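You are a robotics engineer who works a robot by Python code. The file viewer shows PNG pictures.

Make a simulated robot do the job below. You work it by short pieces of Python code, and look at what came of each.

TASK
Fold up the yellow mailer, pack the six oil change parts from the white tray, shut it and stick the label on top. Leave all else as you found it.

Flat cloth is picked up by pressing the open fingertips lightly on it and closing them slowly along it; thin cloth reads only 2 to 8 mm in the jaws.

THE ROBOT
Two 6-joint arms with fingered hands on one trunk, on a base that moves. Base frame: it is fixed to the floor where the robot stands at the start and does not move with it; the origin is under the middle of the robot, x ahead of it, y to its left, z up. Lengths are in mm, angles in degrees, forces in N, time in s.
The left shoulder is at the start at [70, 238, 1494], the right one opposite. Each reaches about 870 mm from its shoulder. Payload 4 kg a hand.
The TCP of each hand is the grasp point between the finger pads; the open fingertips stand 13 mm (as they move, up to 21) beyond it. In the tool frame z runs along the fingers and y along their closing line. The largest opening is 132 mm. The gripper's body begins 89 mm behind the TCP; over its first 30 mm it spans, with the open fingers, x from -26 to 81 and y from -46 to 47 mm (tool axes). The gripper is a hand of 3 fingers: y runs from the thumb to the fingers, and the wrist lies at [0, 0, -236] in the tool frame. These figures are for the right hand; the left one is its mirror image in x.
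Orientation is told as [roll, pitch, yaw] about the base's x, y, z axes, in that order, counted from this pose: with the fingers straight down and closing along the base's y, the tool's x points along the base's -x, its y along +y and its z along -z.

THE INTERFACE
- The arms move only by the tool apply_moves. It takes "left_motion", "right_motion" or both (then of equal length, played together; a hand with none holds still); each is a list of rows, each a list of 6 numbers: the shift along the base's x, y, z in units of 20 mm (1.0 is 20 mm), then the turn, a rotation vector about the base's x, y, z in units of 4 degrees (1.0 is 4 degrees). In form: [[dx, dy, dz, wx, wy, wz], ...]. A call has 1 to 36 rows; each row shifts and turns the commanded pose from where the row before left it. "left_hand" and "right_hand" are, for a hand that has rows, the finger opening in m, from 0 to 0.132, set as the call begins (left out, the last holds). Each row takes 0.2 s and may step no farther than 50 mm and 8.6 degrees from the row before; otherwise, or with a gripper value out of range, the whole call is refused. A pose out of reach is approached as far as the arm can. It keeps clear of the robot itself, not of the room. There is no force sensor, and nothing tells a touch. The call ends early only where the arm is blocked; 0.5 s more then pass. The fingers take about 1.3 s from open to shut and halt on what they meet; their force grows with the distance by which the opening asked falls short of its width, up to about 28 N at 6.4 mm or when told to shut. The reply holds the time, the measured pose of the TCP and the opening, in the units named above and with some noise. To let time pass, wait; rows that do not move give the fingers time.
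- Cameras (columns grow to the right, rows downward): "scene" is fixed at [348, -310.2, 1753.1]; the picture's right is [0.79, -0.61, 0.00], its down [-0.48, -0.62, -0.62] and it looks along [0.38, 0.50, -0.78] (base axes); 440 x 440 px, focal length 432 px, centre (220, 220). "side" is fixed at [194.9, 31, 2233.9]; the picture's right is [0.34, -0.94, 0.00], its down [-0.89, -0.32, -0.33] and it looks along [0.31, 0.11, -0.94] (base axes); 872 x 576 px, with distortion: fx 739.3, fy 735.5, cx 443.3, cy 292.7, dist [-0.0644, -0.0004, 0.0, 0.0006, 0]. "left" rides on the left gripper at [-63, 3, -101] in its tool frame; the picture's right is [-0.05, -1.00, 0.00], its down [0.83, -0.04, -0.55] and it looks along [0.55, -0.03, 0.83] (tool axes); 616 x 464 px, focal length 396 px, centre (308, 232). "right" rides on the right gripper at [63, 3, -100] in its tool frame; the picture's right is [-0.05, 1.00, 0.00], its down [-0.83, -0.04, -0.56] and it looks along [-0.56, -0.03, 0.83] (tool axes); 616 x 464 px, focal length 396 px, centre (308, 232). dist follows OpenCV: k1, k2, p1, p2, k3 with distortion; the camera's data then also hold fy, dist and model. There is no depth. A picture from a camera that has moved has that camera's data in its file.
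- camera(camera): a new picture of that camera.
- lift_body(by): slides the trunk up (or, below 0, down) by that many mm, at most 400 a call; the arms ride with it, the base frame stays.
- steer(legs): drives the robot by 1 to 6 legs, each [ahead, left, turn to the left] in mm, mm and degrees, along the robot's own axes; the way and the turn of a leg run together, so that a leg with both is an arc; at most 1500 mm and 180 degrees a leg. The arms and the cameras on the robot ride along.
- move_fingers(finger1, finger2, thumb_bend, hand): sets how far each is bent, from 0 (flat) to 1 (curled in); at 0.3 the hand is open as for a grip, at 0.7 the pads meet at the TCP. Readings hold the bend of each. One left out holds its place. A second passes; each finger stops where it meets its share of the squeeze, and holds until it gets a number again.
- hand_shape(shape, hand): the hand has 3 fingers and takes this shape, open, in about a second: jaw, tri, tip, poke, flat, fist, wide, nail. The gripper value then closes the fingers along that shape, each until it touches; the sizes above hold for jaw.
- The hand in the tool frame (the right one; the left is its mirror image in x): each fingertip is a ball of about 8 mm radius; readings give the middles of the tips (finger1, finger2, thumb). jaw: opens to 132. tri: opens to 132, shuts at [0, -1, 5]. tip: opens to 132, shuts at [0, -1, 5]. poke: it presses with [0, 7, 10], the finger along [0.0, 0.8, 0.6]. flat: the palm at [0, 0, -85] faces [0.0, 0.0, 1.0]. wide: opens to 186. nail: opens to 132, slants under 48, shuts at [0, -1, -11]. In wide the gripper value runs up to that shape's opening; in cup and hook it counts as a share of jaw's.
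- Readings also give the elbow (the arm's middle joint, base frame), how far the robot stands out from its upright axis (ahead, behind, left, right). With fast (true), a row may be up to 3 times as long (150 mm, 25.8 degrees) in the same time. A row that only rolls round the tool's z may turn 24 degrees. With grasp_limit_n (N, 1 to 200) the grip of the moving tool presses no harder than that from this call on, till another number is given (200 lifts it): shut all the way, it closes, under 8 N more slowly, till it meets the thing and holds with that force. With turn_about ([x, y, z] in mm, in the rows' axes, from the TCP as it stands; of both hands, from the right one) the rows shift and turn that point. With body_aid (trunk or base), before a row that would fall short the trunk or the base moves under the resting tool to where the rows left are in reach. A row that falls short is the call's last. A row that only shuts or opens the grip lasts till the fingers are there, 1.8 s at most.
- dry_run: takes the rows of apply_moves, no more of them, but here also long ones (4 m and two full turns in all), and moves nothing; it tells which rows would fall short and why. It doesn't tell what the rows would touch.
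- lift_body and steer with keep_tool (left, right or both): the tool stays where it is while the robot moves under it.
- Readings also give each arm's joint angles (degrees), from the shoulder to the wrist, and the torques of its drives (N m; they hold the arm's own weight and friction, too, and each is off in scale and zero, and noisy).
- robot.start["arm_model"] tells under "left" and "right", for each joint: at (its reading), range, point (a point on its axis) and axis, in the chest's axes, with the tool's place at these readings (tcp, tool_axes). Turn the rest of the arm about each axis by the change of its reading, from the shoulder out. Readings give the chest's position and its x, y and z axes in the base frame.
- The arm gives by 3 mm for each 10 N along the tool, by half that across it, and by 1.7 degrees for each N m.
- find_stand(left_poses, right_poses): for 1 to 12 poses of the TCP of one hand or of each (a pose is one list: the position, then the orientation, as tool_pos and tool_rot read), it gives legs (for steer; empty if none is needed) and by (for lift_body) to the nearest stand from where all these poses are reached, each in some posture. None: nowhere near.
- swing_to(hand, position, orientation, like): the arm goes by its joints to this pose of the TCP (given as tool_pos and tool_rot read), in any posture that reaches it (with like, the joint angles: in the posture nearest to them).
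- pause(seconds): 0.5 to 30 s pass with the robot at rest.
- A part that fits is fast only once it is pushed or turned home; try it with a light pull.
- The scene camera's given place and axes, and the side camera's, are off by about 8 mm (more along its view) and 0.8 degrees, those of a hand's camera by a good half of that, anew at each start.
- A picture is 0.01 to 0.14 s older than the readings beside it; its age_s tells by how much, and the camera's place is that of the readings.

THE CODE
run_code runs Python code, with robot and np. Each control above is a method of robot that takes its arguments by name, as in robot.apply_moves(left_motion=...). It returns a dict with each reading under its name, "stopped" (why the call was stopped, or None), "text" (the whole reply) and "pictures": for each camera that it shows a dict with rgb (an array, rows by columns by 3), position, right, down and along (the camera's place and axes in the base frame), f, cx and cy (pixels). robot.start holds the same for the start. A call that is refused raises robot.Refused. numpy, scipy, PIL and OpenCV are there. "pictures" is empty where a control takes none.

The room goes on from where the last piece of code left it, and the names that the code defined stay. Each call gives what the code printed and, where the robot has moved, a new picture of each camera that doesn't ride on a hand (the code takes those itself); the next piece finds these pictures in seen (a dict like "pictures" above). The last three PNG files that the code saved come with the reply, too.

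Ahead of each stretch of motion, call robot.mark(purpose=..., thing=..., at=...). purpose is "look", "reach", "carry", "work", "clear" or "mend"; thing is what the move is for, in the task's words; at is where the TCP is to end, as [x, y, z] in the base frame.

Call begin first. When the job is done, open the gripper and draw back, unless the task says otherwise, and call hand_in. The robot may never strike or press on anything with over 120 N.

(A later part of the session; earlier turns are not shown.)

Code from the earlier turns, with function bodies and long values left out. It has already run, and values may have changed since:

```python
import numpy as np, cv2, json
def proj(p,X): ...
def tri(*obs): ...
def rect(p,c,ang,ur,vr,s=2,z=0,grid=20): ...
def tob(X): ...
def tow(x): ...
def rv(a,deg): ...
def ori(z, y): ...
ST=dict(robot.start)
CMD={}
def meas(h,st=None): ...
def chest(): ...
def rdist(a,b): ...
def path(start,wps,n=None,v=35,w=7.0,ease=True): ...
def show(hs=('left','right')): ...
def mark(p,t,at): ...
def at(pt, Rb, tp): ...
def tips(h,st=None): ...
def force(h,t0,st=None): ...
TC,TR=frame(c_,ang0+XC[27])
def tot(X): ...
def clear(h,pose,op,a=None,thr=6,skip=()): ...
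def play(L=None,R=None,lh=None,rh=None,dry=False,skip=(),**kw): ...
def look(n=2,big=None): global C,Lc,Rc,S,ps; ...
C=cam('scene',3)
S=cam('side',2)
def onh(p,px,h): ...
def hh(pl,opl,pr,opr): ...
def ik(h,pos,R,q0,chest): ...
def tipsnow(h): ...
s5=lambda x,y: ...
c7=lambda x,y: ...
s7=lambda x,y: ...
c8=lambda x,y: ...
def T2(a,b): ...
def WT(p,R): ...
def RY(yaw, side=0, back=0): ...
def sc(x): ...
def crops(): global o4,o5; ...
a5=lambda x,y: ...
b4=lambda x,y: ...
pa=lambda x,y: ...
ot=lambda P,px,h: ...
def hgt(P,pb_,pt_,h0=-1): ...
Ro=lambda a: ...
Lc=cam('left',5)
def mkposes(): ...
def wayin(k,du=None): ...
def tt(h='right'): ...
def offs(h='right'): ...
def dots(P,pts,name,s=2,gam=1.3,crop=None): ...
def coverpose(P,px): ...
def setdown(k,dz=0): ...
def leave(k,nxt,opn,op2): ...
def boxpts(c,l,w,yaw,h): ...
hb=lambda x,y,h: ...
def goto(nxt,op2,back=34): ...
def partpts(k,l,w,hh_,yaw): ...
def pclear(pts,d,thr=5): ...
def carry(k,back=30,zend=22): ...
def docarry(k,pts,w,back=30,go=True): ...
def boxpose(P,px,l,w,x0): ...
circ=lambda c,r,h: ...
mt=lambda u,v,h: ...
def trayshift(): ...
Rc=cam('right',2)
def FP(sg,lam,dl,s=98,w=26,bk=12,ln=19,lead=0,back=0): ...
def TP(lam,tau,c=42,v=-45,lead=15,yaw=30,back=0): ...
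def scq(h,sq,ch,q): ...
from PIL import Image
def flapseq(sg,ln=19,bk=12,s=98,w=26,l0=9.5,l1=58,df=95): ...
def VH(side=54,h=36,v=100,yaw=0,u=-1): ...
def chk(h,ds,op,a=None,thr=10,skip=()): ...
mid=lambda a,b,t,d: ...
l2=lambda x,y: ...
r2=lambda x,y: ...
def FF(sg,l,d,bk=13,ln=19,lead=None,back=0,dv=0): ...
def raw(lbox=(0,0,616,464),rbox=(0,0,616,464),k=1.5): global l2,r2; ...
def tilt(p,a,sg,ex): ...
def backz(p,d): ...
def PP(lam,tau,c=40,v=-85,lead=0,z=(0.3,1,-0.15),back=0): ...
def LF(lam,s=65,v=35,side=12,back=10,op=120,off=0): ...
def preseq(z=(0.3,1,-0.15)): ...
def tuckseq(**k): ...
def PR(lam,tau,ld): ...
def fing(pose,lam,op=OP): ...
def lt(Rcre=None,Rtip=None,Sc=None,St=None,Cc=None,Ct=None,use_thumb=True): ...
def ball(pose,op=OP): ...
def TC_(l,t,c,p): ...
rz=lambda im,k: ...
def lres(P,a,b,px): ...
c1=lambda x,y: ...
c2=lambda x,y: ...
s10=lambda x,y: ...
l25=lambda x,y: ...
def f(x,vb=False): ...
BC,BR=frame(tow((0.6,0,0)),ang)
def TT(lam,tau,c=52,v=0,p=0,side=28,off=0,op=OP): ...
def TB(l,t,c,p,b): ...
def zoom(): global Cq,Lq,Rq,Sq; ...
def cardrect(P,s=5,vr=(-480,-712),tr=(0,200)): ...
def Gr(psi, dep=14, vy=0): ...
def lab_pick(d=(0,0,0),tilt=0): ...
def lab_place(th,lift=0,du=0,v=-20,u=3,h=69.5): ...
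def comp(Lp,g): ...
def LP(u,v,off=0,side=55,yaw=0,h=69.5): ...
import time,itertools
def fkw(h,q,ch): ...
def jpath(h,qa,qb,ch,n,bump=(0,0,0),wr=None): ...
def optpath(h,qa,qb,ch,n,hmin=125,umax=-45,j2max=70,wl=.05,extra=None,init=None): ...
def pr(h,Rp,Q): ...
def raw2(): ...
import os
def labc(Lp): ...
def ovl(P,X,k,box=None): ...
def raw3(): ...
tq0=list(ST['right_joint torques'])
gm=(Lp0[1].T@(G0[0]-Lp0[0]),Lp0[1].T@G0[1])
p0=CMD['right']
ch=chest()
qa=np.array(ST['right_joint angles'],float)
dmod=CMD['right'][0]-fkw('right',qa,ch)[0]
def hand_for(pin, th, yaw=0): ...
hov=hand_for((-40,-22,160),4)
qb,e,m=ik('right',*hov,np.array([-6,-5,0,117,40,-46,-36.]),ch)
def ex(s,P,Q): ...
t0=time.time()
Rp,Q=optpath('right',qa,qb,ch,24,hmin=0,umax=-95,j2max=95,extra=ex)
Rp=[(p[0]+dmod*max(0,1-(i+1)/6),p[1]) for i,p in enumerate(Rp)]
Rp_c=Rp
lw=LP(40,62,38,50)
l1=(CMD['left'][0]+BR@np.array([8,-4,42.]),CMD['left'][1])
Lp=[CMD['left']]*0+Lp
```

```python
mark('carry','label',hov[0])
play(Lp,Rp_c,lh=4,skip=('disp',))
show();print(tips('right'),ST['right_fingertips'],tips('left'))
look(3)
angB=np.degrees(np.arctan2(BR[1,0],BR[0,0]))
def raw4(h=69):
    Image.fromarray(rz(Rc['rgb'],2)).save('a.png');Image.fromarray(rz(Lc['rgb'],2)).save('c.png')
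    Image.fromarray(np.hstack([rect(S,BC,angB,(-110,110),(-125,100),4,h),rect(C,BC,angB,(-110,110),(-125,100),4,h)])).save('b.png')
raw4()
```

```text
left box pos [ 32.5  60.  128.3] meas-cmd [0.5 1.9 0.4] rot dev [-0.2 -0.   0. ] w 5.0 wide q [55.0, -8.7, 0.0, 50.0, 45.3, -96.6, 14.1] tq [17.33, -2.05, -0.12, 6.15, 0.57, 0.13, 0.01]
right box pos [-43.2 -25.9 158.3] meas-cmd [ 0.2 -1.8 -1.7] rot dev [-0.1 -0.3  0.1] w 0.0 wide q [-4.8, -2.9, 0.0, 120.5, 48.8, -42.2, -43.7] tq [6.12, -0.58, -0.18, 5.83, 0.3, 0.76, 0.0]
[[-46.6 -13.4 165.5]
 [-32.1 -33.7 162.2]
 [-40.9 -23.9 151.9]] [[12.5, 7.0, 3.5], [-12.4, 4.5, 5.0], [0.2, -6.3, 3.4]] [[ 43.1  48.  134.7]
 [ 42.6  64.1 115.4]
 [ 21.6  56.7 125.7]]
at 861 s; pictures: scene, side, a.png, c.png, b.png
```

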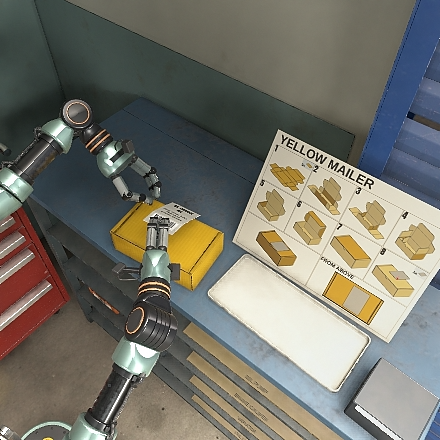

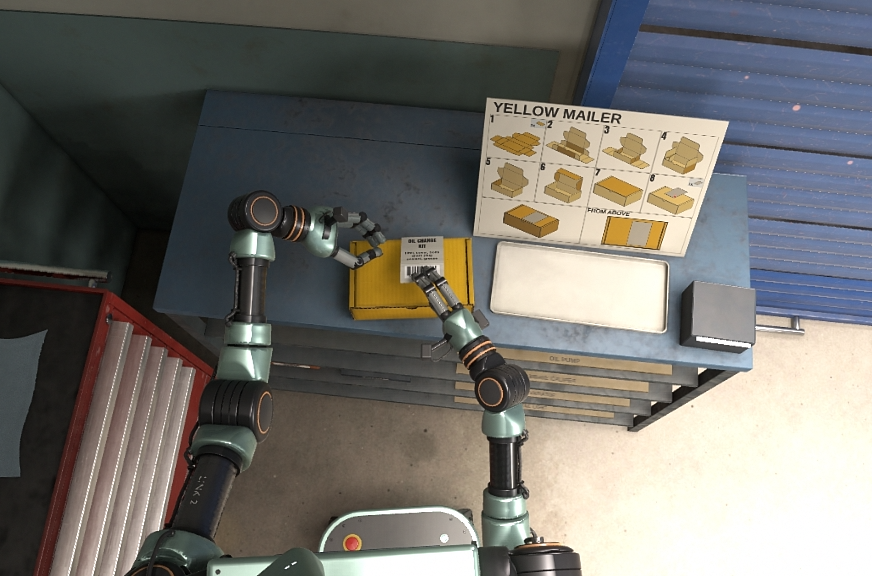

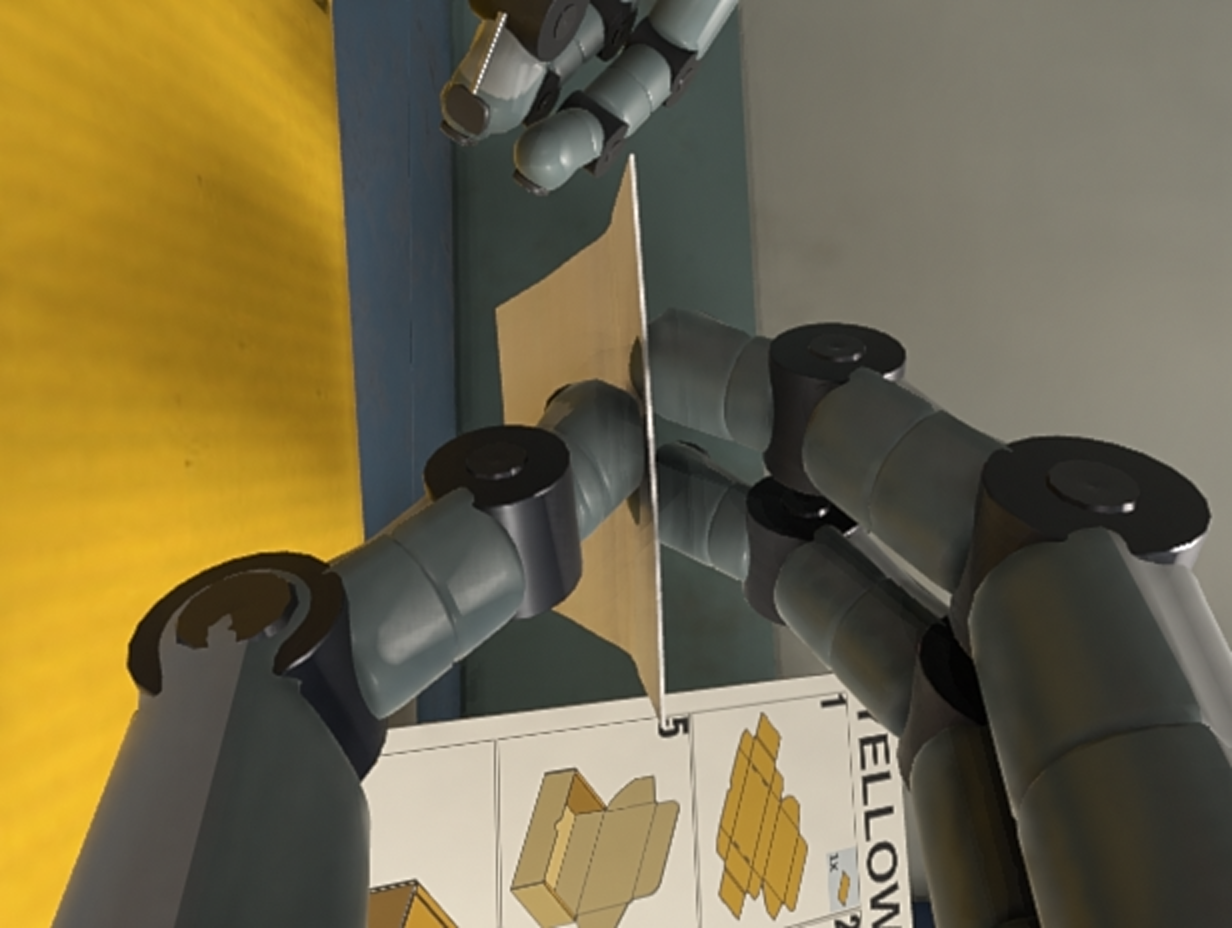

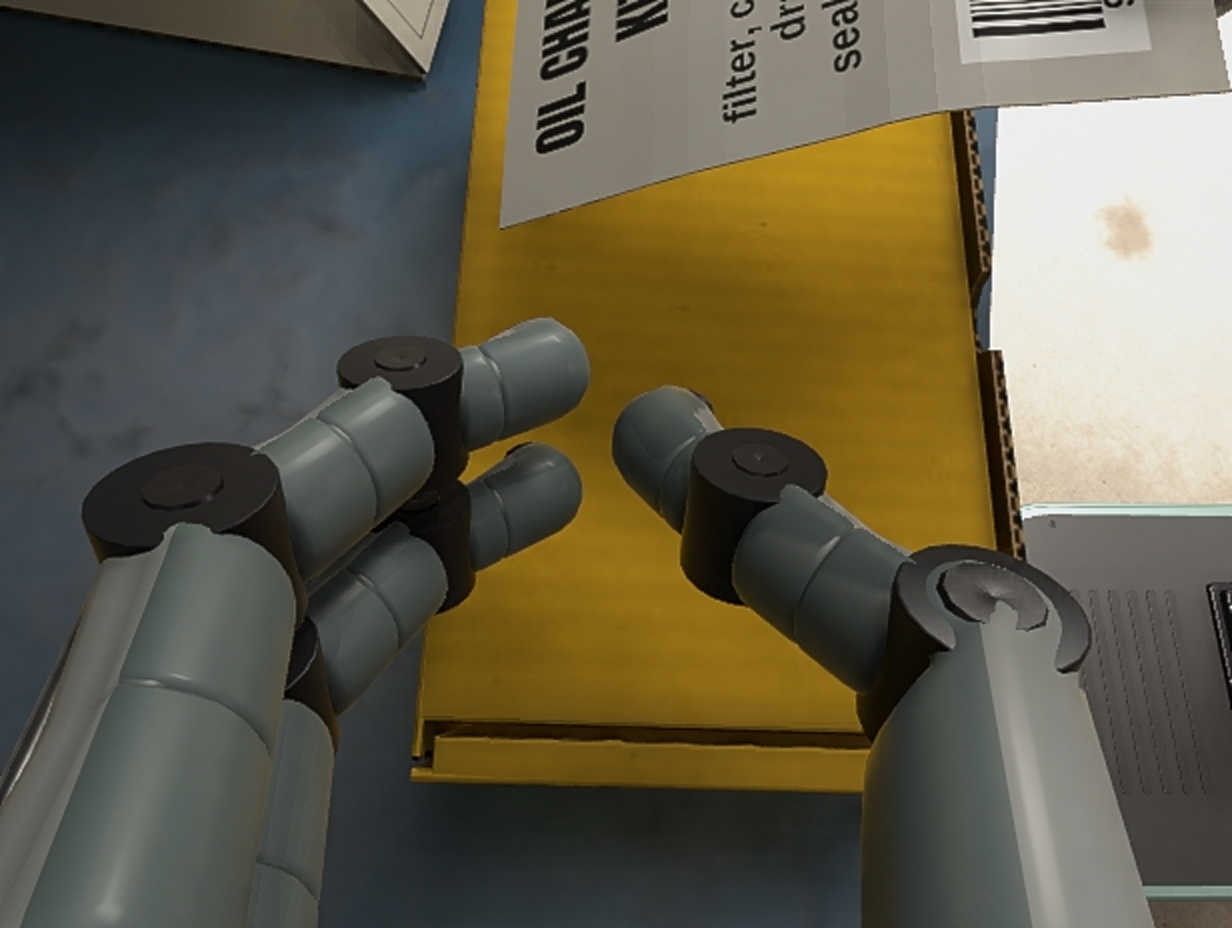

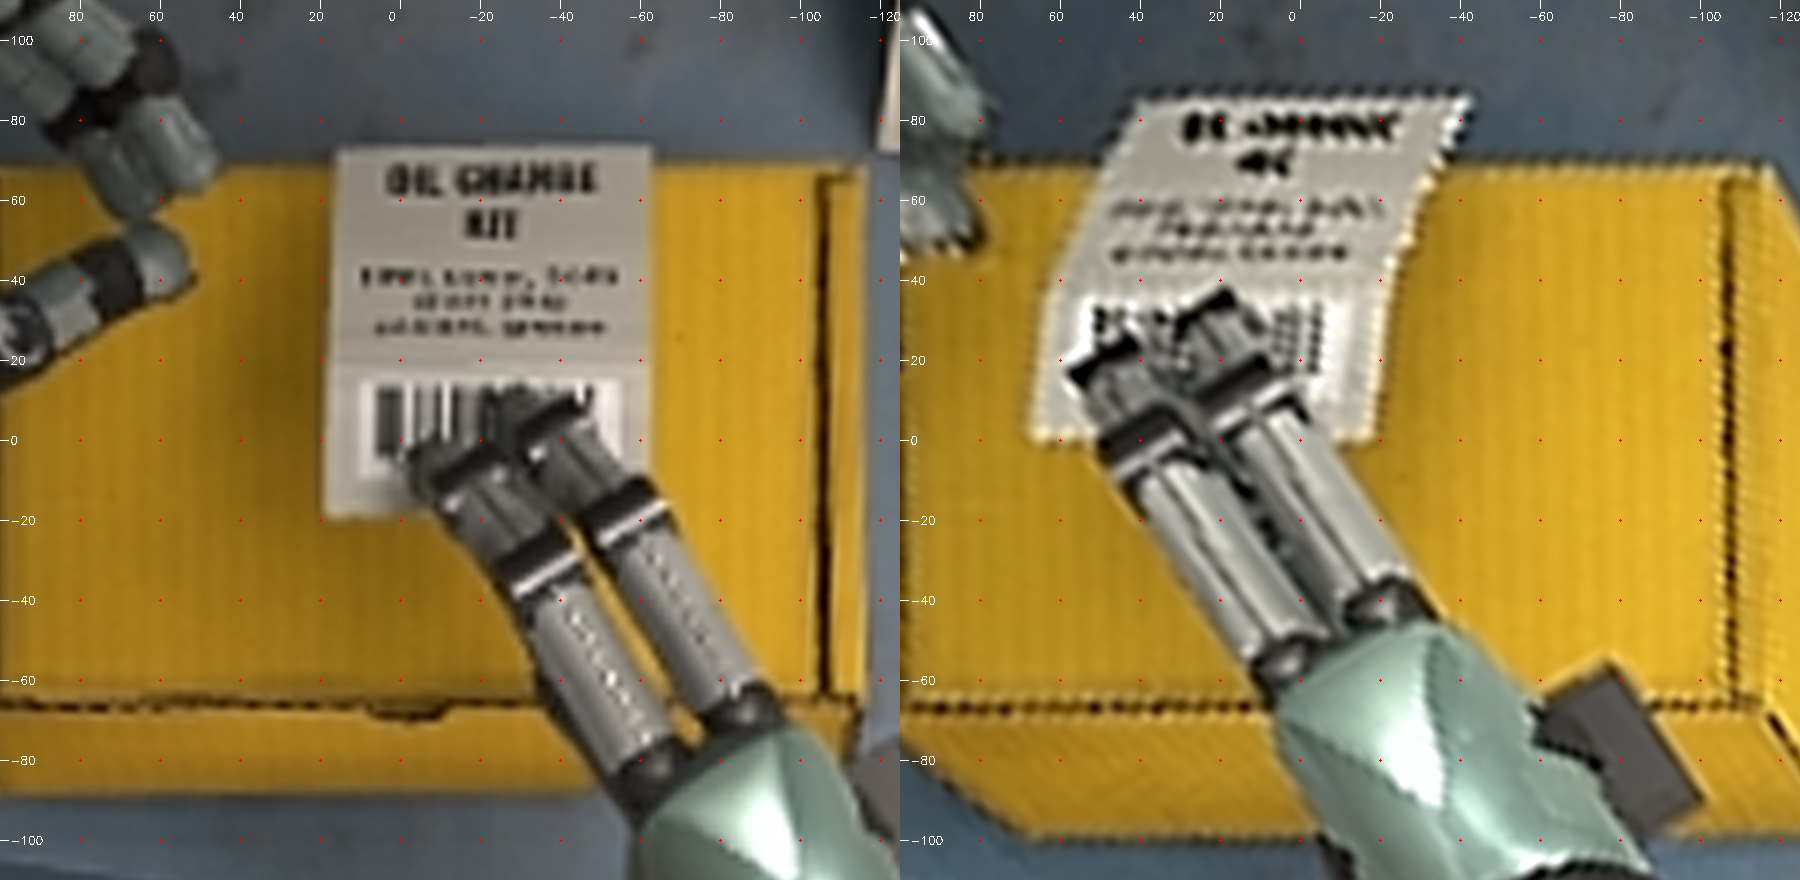

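```python
def rp(P,u,v,h=69):return (P,*proj(P,tow((u,v,h)))[0])
def px(P,x,y,k=2):return (P,(x+.5)/k-.5,(y+.5)/k-.5)
obs={'FL':[px(Lc,500,228),px(Rc,497,309),rp(S,72.5,15.5),rp(C,85,40)],
'FLh':[px(Lc,500,228),px(Rc,497,309)],
'NL':[px(Rc,631,154),rp(S,-19.5,19),rp(C,.5,68)],
'FR':[rp(S,73.5,-62.5),rp(C,86,-43)],
'NR':[px(Rc,664,724),rp(C,0,-18.5)],
'BL':[px(Rc,609,232),px(Lc,955,110)]}
PT={}
for k,o in obs.items():
    X,r_=tri(*o);PT[k]=X;print(k,tob(X),np.round(r_,1))
print(tob(Lc['position']),tob(Rc['position']))
# lid check by hand cams
print('lid back edge Rc',[onh(Rc,(x/2,y/2),69) for x,y in((334,0),(364,530))])
print('lid Lc back',[onh(Lc,(x/2,y/2),69) for x,y in((484,0),(455,335),(413,755))],'front',[onh(Lc,(x/2,y/2),69) for x,y in((952,115),(996,555))],'left',[onh(Lc,(x/2,y/2),69) for x,y in((430,718),(855,731))])
```

```text
FL [ 52.9  13.6 115. ] [0.4 0.4 0.6 0.6]
FLh [ 52.6  13.9 115. ] [0. 0.]
NL [-51.4  14.1 158.2] [0.1 0.2 0.2]
FR [ 56.  -62.6 111.5] [0.8 0.8]
NR [-51.5 -62.5 158.7] [0.6 0.6]
BL [-16.4  13.9 151.7] [0.3 0.3]
[ 32.8  97.3 244.3] [-157.1  -24.5  163.6]
lid back edge Rc [array([ 65.9, 107.4,  69. ]), array([ 66.8, -45.4,  69. ])]
lid Lc back [array([ 69.5, -87.5,  69. ]), array([68. , 14.4, 69. ]), array([ 67.6, 109.6,  69. ])] front [array([-59.5, -58.1,  69. ]), array([-59.2,  62.4,  69. ])] left [array([ 64.9, 102.2,  69. ]), array([-24.9, 101.7,  69. ])]
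at 861 s; pictures: none, as the robot has not moved
```

```python
pm,Rm=meas('right');pin=tob(pm+Rm@[0,.2,4.0]);far=np.array([53.,-24.4,114.5]);print(pin,far-pin,np.linalg.norm(far-pin))
FAR=np.array([59.5,-22,69.3]);dv=pin[1]-far[1]
def arc(H,th,r=101.8):
    return hand_for((FAR[0]-np.sqrt(r*r-H*H),FAR[1]+dv,FAR[2]+H),th)
for H in (20,22,24):
    for th in (16,20,24):
        P=arc(H,th);print(H,th,clear('right',P,.5,thr=14),clear('right',P,5,thr=14),scq('right',[P],ch,np.array(ST['right_joint angles'])))
for v in(0,-10,-20):print(v,scq('left',[LP(46,v,15,48),LP(46,v,-3,48)],ch,np.array(ST['left_joint angles'])),hh(LP(46,v,-3,48),4,arc(22,20),1))
```

```text
[-39.9 -23.7 158.3] [ 92.9  -0.7 -43.8] 102.68345011491913
20 16 ['F:T1 -1', 'lid:T1 0', 'tuck:T1 1'] ['F:T1 -5', 'lid:T2 -4', 'tuck:T2 -3'] ([6], array([[ -5.,  -4.,   0., 116.,  43., -47., -36.]]))
20 20 ['F:T1 2', 'lid:T1 2', 'tuck:T1 3'] ['F:T1 -3', 'lid:T2 -2', 'tuck:T2 -2'] ([6], array([[ -4.,  -4.,   0., 117.,  39., -52., -30.]]))
20 24 ['F:T1 4', 'lid:T1 5', 'tuck:T1 5'] ['F:T1 -1', 'lid:T2 -1', 'tuck:T2 0'] ([6], array([[ -2.,  -4.,   0., 117.,  36., -56., -25.]]))
22 16 ['F:T1 0', 'lid:T1 2', 'tuck:T1 3'] ['F:T1 -4', 'lid:T2 -2', 'tuck:T1 -2'] ([6], array([[ -5.,  -4.,   0., 116.,  42., -47., -36.]]))
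22 20 ['F:T1 3', 'lid:T1 4', 'tuck:T1 5'] ['F:T1 -2', 'lid:T2 -0', 'tuck:T2 0'] ([6], array([[ -3.,  -4.,   0., 117.,  38., -52., -30.]]))
22 24 ['F:T1 5', 'lid:T1 6', 'tuck:T1 7'] ['F:T1 1', 'lid:T2 1', 'tuck:T2 2'] ([6], array([[ -2.,  -4.,   0., 117.,  35., -57., -25.]]))
24 16 ['F:T1 2', 'lid:T1 4', 'tuck:T1 4'] ['F:T1 -2', 'lid:T1 -1', 'tuck:T1 -1'] ([6], array([[ -5.,  -4.,   0., 116.,  42., -47., -35.]]))
24 20 ['F:T1 4', 'lid:T1 6', 'tuck:T1 6'] ['F:T1 0', 'lid:T2 1', 'tuck:T1 2'] ([6], array([[ -3.,  -4.,   0., 117.,  38., -52., -29.]]))
24 24 ['F:T1 7', 'lid:T1 8', 'tuck:T1 9'] ['F:T1 2', 'lid:T2 3', 'tuck:T1 4'] ([6], array([[ -1.,  -4.,   0., 118.,  35., -57., -24.]]))
0 ([5, 5], array([[ 60., -15.,   0.,  36.,  40., -87.,  12.],
       [ 60., -14.,   0.,  33.,  40., -85.,   9.]])) (40, 'T1', 'Atip')
-10 ([5, 4], array([[ 61., -16.,   0.,  34.,  40., -86.,  12.],
       [ 61., -15.,   0.,  31.,  40., -83.,   9.]])) (34, 'T1', 'Atip')
-20 ([4, 3], array([[ 62., -16.,   0.,  32.,  39., -84.,  12.],
       [ 62., -16.,   0.,  28.,  40., -82.,   9.]])) (30, 'T1', 'Atip')
at 861 s; pictures: none, as the robot has not moved
```

```python
off=offs('right')
def c_(P):return (P[0]-off*np.array([1,1,.6]),P[1])
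wps=[(*c_(hand_for((FAR[0]-92.9,FAR[1]+dv,FAR[2]+50),4)),16),(*c_(arc(43.8,4,102.7)),6),(*c_(arc(34,14,102.3)),5),(*c_(arc(24,25,101)),5)]
Rp=path(CMD['right'],wps,w=4.5);print(len(Rp),scq('right',Rp,ch,np.array(ST['right_joint angles']))[0]);chk('right',Rp,.5,thr=9)
mark('carry','label',Rp[-1][0])
play(None,Rp)
show(('right',));print(tips('right'),ST['right_fingertips'])
look(3);raw4()
```

```text
10 [6, 6, 6, 6, 6, 6, 6, 6, 6, 6]
right [(3, ['F:T1 8']), (4, ['F:T1 7', 'lid:T1 8', 'tuck:T1 9']), (5, ['F:T1 8']), (6, ['F:T1 9']), (7, ['F:T1 9']), (8, ['F:T1 8']), (9, ['F:T1 8'])]
right box pos [-41.7 -21.7  92.2] meas-cmd [ 0.2 -0.  -3.4] rot dev [ 0.  -0.1 -0. ] w 0.0 wide q [-1.4, -3.6, 0.0, 118.0, 34.9, -58.0, -23.2] tq [7.21, -1.72, -0.15, 5.87, 0.24, 0.72, 0.04]
[[-42.2  -9.3 100.1]
 [-29.4 -29.   93.1]
 [-42.  -20.1  86.4]] [[12.5, 7.0, 3.5], [-11.9, 5.9, 5.3], [0.2, -5.4, 2.7]]
at 863 s; pictures: scene, side, a.png, c.png, b.png
```

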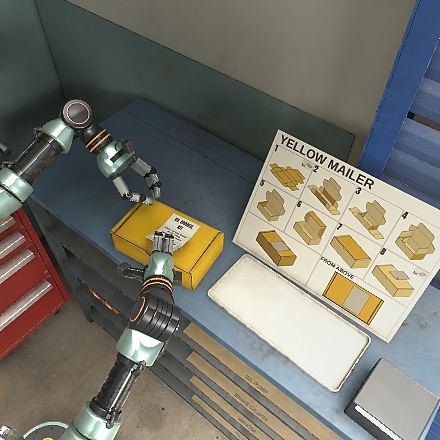

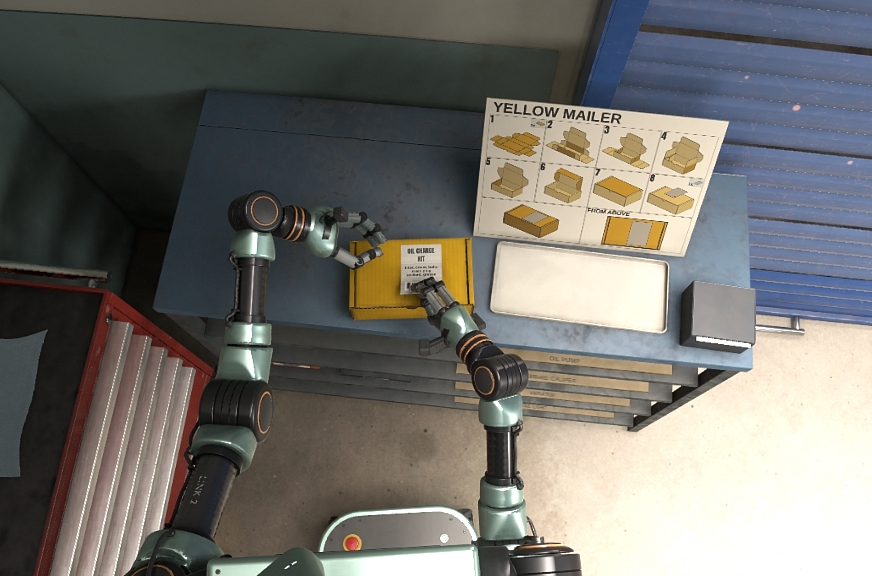

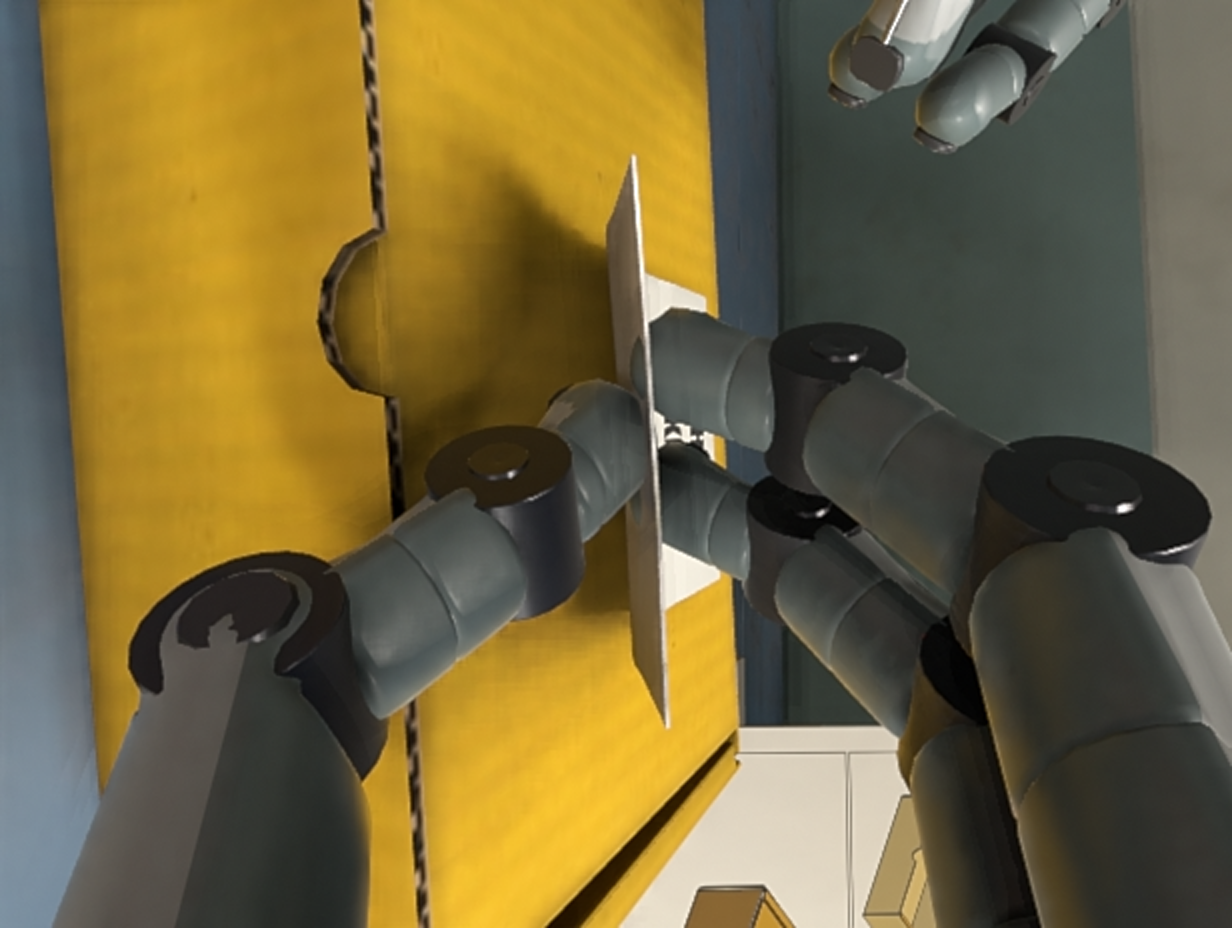

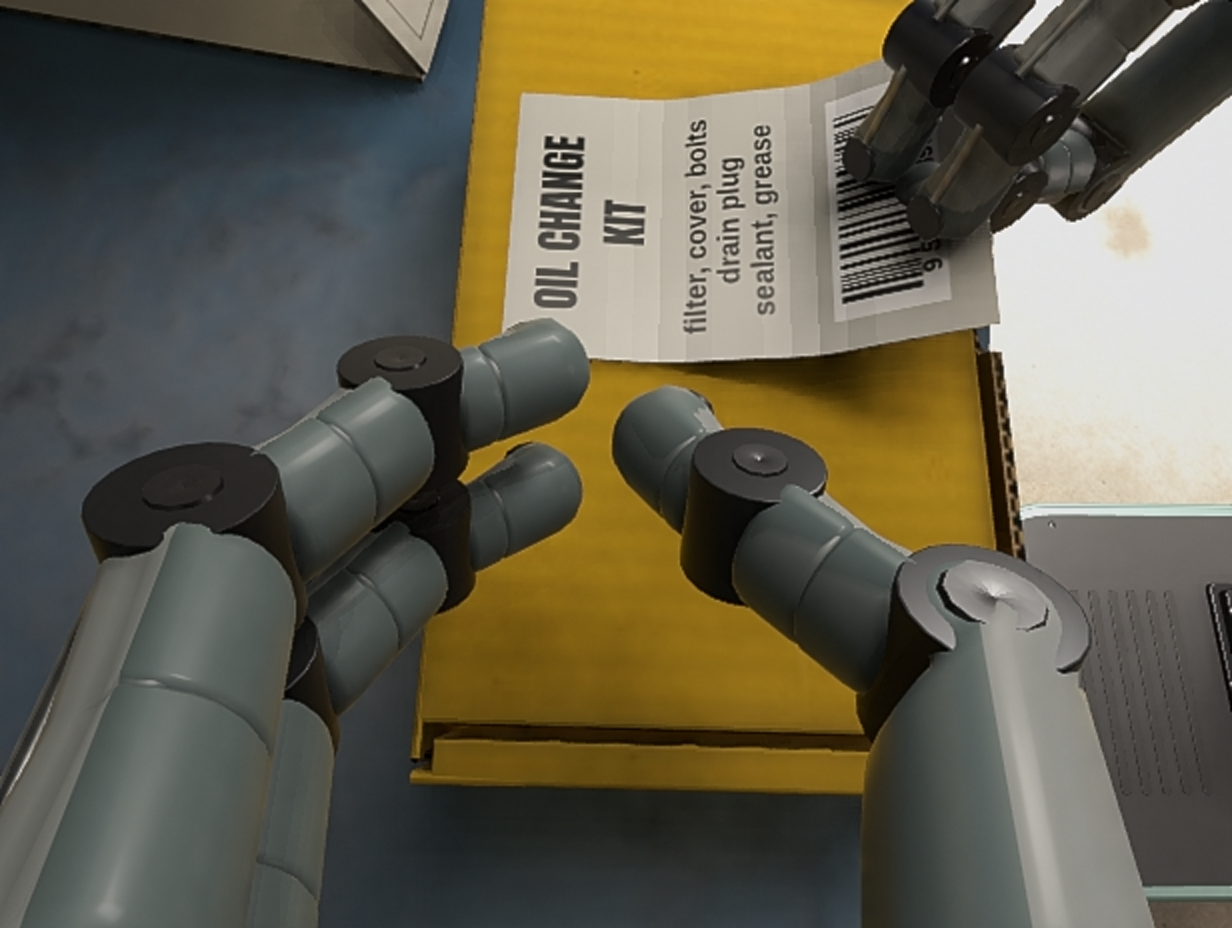

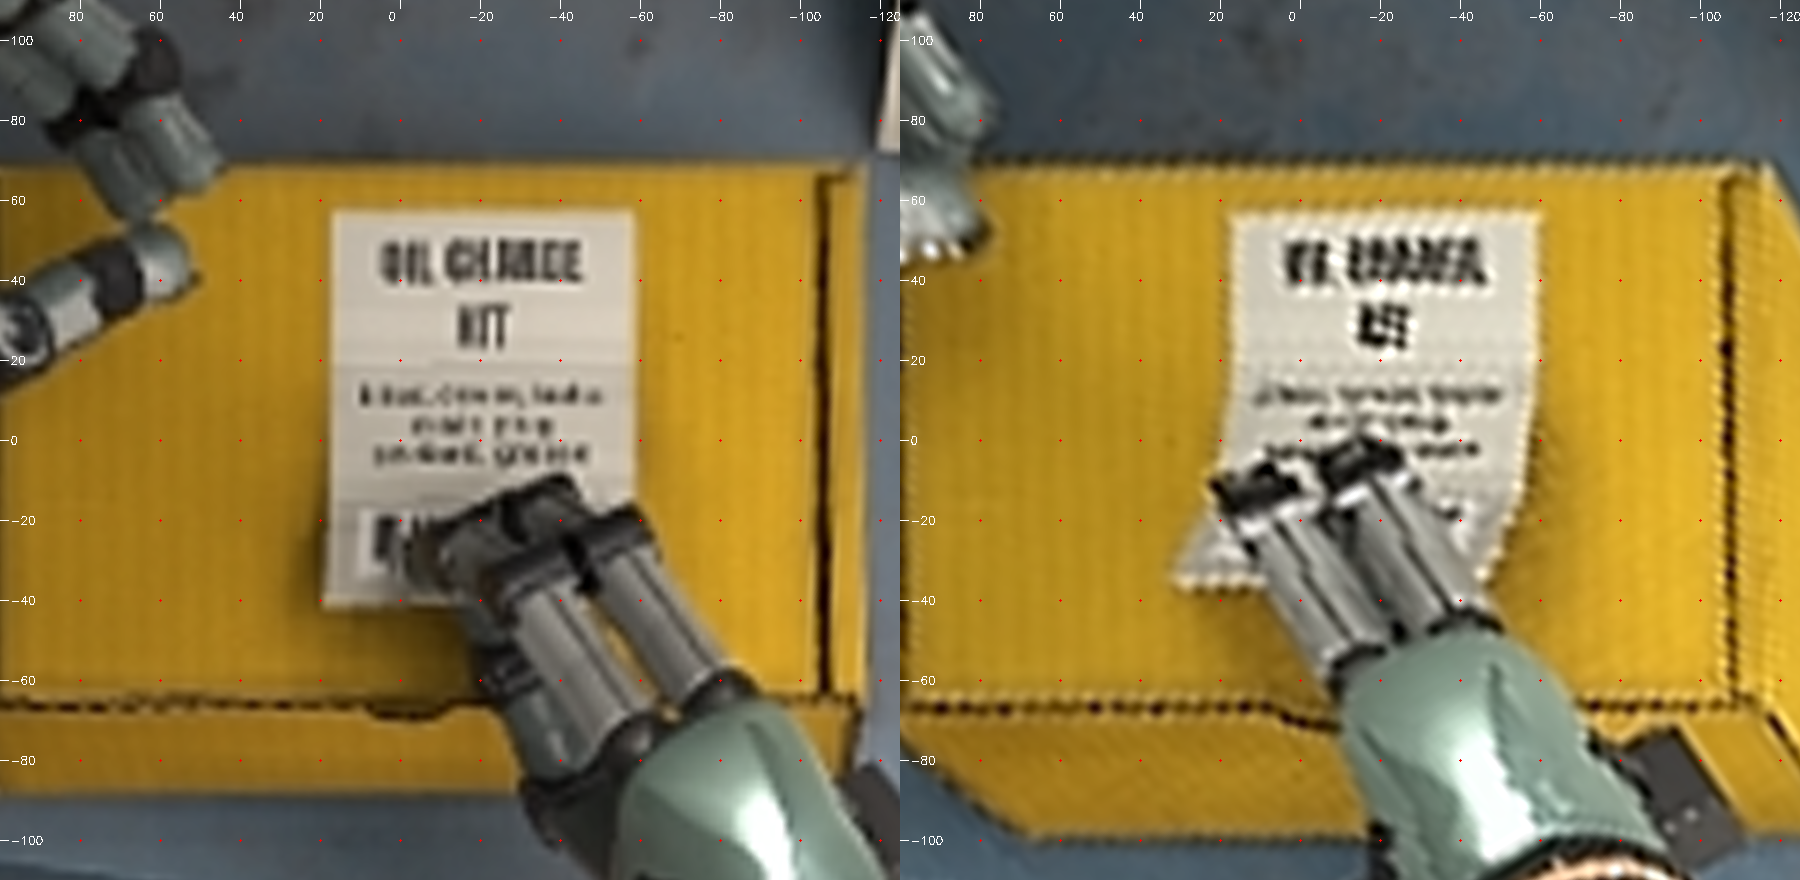

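```python
print(tob(tri(px(Lc,522,93),rp(S,57.7,-59),rp(C,57.3,-60.3))[0]))
print(tob(tri(px(Lc,503,333),px(Rc,706,298))[0]),tri(px(Lc,503,333),px(Rc,706,298))[1])
for h_ in(66,69):print(h_,onh(Lc,(261,46.3),h_),onh(Lc,(251.3,166),h_),onh(Rc,(352.8,148.8),h_))
print(tips('left'),offs('left'),ST['left_joint torques'])
```

```text
[ 58.  -59.2  67.2]
[55.8 15.7 70.5] [np.float64(1.7368161971437548), np.float64(1.7368161971438318)]
66 [ 57.3 -59.8  66. ] [57.  11.6 66. ] [66.1 19.2 66. ]
69 [ 56.9 -57.2  69. ] [56.6 13.  69. ] [57.5 17.6 69. ]
[[ 43.3  47.9 134.6]
 [ 42.8  64.1 115.3]
 [ 21.8  56.6 125.6]] [0.  1.9 0.3] [16.88, -1.75, -0.16, 6.47, 0.64, 0.08, -0.03]
at 863 s; pictures: none, as the robot has not moved
```

```python
tL=np.array(ST['left_fingertips']);Rl=BR.T@CMD['left'][1];il=(tL@Rl.T)[:,2].argmin();tipL=tL[il].copy();print(tipL)
def LPp(u,v,off,side=48,yaw=0):
    R=rv((0,0,1),yaw)@ori((0,-np.sin(np.radians(side)),-np.cos(np.radians(side))),(1,0,0));return at((u,v,69+8+off),R,tipL)
Lp=path(CMD['left'],[(*LPp(41,-4,20),20),(*LPp(40,-14,7),10)])
mark('work','label',LPp(40,-14,-3)[0])
play(Lp,None);tl0=list(ST['left_joint torques']);print(tips('left')[il],offs('left'))
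o_=offs('left');P=LPp(40,-14,-3.5);P=(P[0]-o_,P[1])
play(path(CMD['left'],[P],v=4),None)
print(tips('left')[il],offs('left'),force('left',tl0),ST['left_fingertips'])
look(3);raw4()
```

```text
[12.6 10.1  5.1]
[ 38.8 -12.6  83.2] [-1.6  0.9 -0.7]
[ 38.5 -15.4  78.4] [-1.2  0.6  3.8] [ 2.1 -0.9  5.6] [[-12.6, 10.6, 5.1], [11.8, 8.3, 5.5], [-0.1, -10.9, 4.2]]
at 866 s; pictures: scene, side, a.png, c.png, b.png
```

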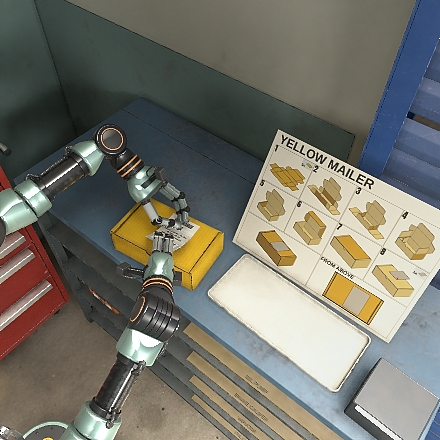

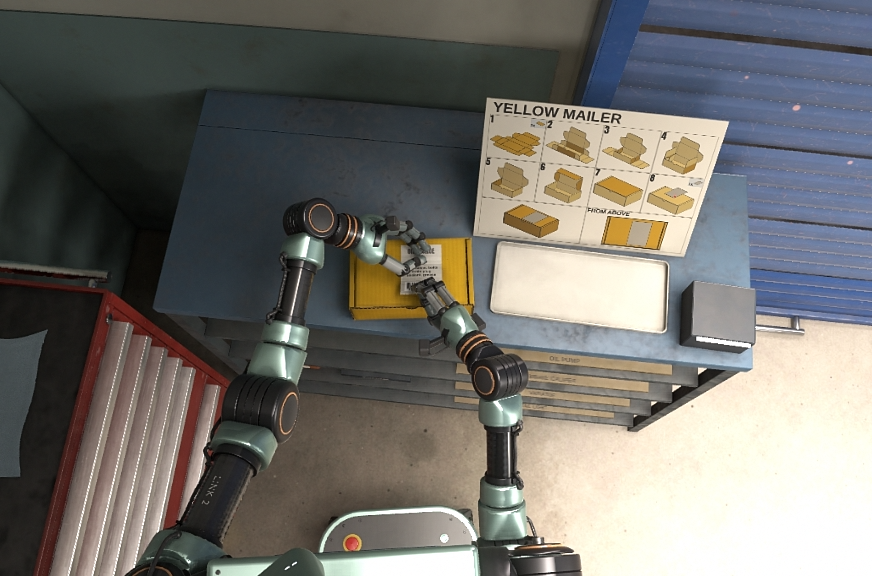

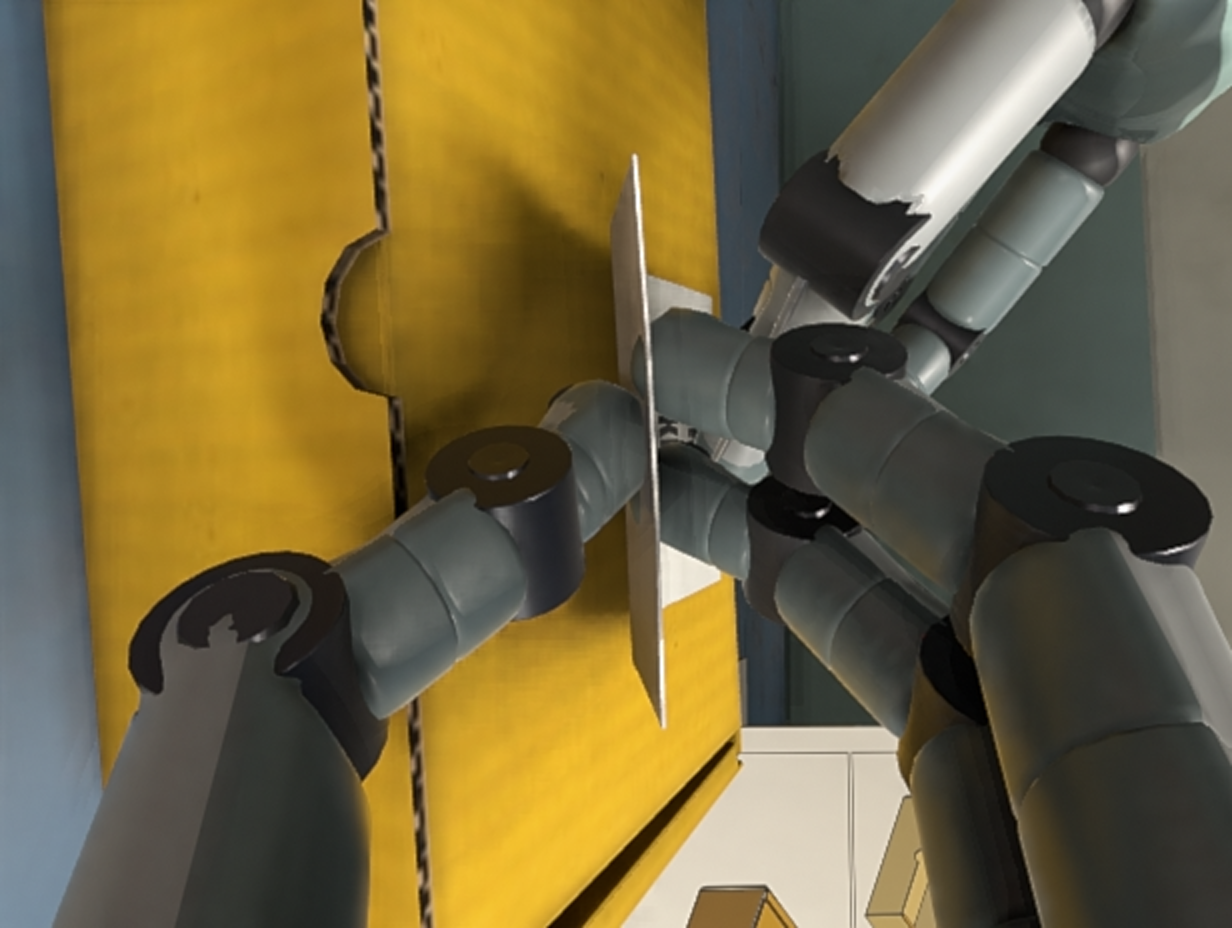

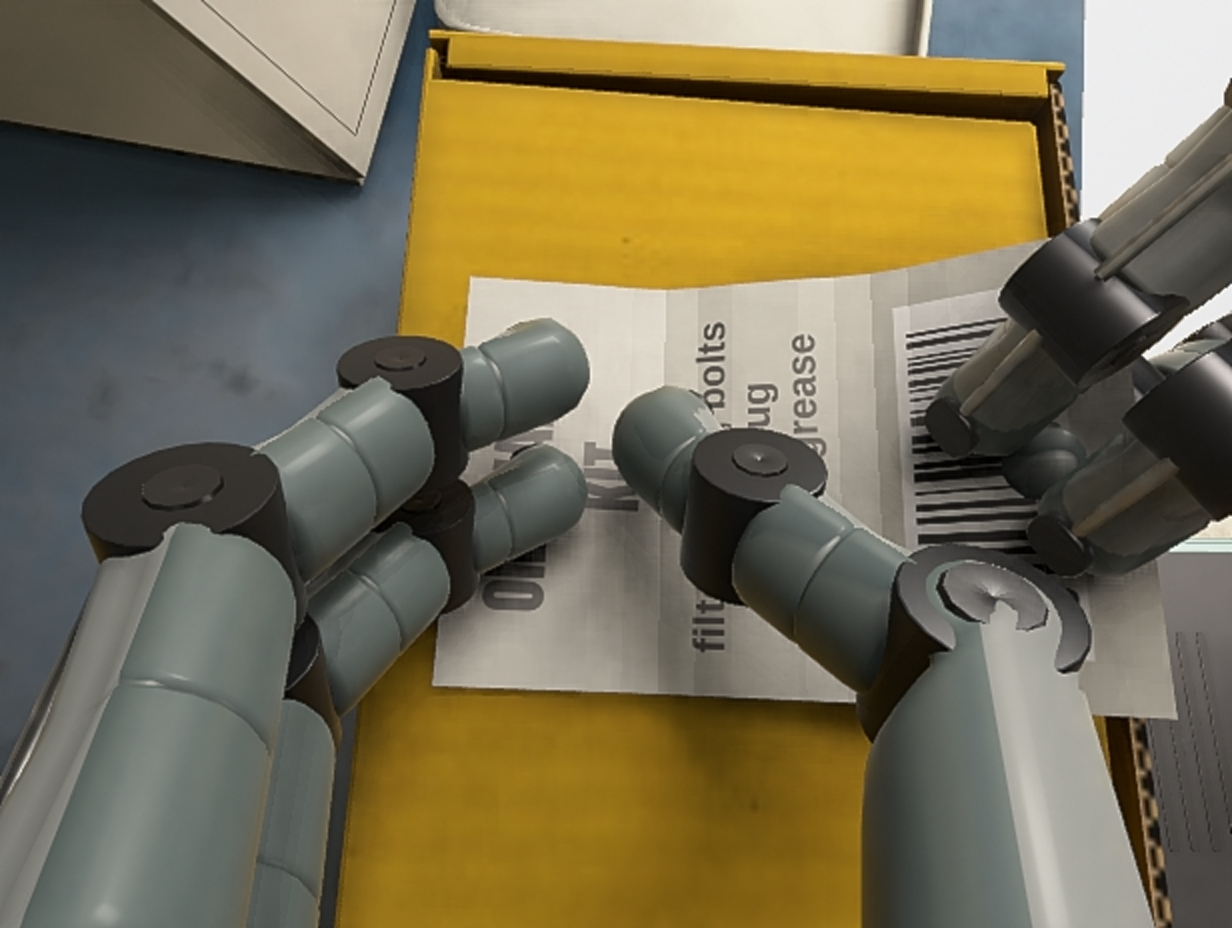

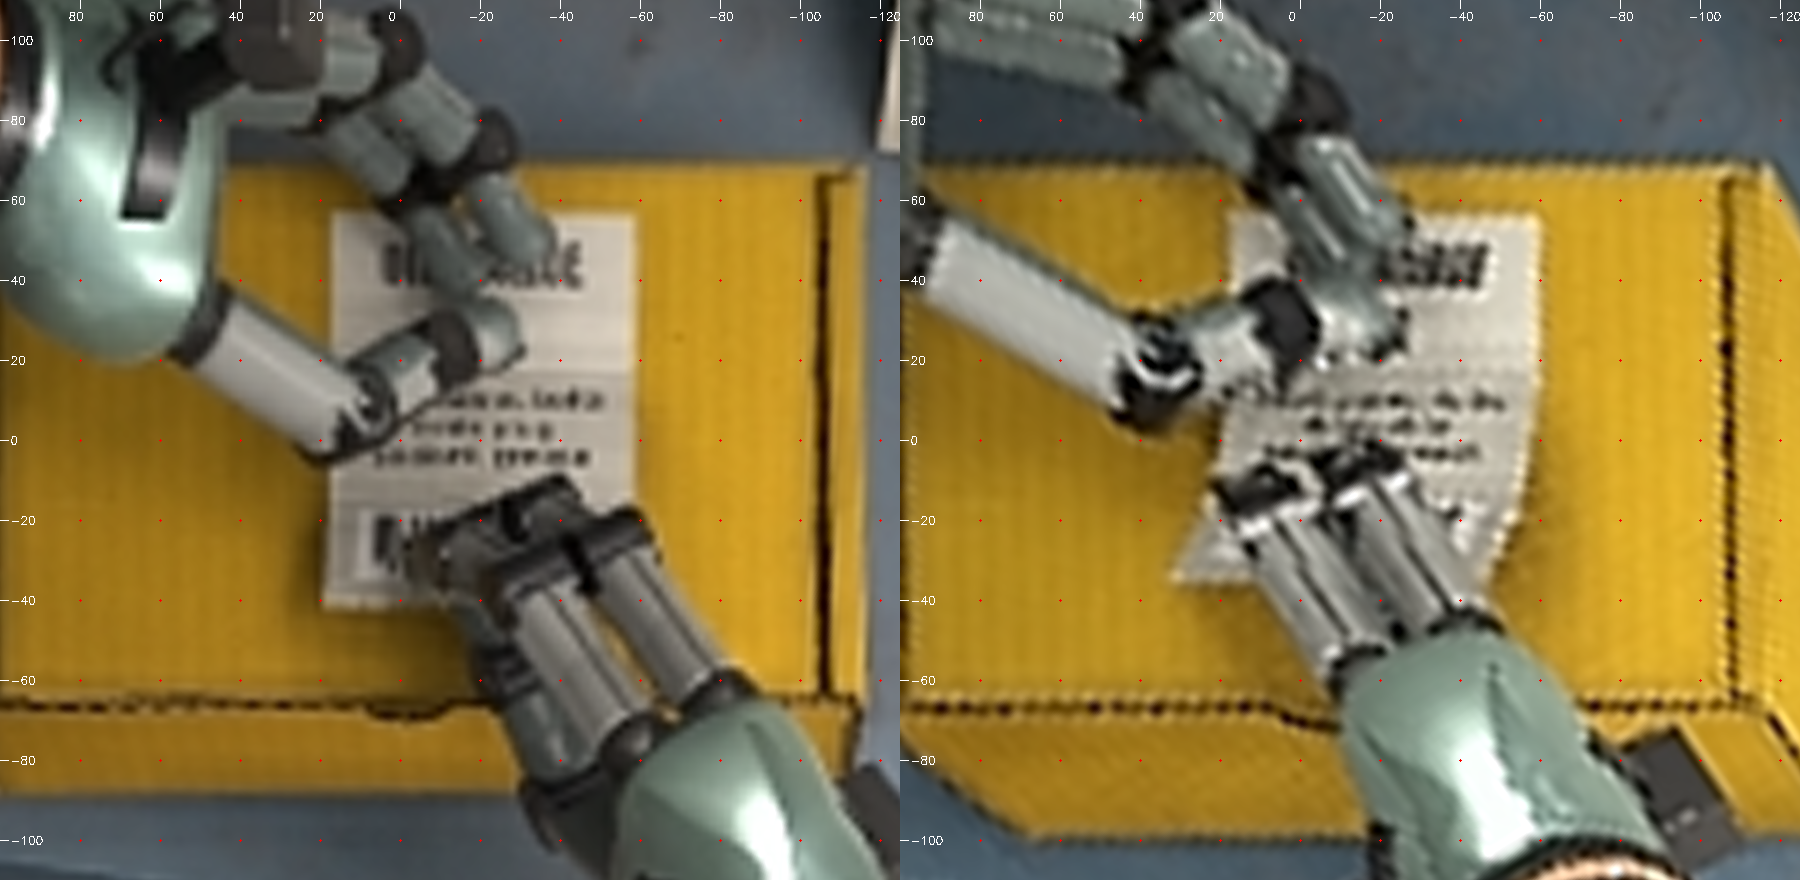

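```python
p0=CMD['right'];o_=offs('right')
def RPp(u,v,off,th=50,tp=(0,-10.5,4.0)):
    R=rv((0,1,0),th)@gm[1];return at((u,v,69+8+off),R,tp)
a0=(p0[0]+[0,0,1.0],p0[1]);a1=backz((p0[0]+[0,0,1.5],p0[1]),30)
a1=(a1[0]+[0,0,-4],a1[1])
a2=RPp(-74,-34,42,38)
print(tob(a1[0]),tob(a2[0]))
Rp=[a0,(a0[0]+[0,0,.2],a0[1])]+path(a0,[(*a1,9),(*a2,14)],w=6)
mp=[(p[0]+o_,p[1]) for p in Rp]
print(len(Rp),scq('right',mp,ch,np.array(ST['right_joint angles']))[0]);chk('right',mp,6,thr=7)
print([hh(meas('left'),4,p,6)[0] for p in mp])
for p in mp:print(tob(p[0]+p[1]@[0,-11.5,4]).round(1),end=' ')
```

```text
[-64.9 -37.7 103.8] [-70.2 -36.1 129.4]
9 [6, 6, 6, 7, 8, 10, 10, 10, 10]
right [(0, ['F:T1 1', 'lid:T2 2', 'tuck:T2 3']), (1, ['F:T1 2', 'lid:T2 2', 'tuck:T2 3']), (2, ['F:T2 3', 'lid:T2 3', 'tuck:T2 4']), (3, ['F:T2 6', 'lid:T2 5', 'tuck:T2 6'])]
[23, 22, 26, 33, 40, 48, 48, 50, 52]
[-43.9 -19.6  81.4] [-43.9 -19.6  81.6] [-47.1 -21.8  82.4] [-53.5 -26.3  84.4] [-60.  -30.8  86.4] [-66.4 -35.2  88.4] [-69.9 -35.   98.4] [-73.2 -34.3 109.4] [-74.9 -34.  114.9]
at 866 s; pictures: none, as the robot has not moved
```

```python
mark('clear','label',Rp[-1][0])
play(None,Rp,rh=6)
show();print(tips('right'),ST['right_fingertips'],force('left',tl0))
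look(3);raw4()
```

```text
left box pos [ 27.8 -18.7  88.9] meas-cmd [-3.3  1.4  1.9] rot dev [-0.2  0.1 -0.2] w 4.8 wide q [57.3, -16.4, 0.0, 38.1, 38.3, -86.3, 12.0] tq [13.9, -1.36, -0.13, 4.18, -0.57, 0.62, -0.04]
right box pos [-68.2 -37.  127.4] meas-cmd [ 2.1 -0.9 -1.9] rot dev [ 0.2 -0.1 -0.1] w 4.3 wide q [4.9, 0.6, 0.0, 125.8, 31.7, -79.2, -4.5] tq [8.35, 0.15, -0.2, 4.99, 0.24, 0.91, -0.04]
[[-64.2 -24.7 136.1]
 [-53.5 -43.4 127.4]
 [-72.2 -35.7 118.2]] [[11.6, 9.3, 4.8], [-11.6, 9.0, 6.4], [-0.2, -9.8, 2.8]] [-3.   1.   6.8]
at 869 s; pictures: scene, side, a.png, c.png, b.png
```

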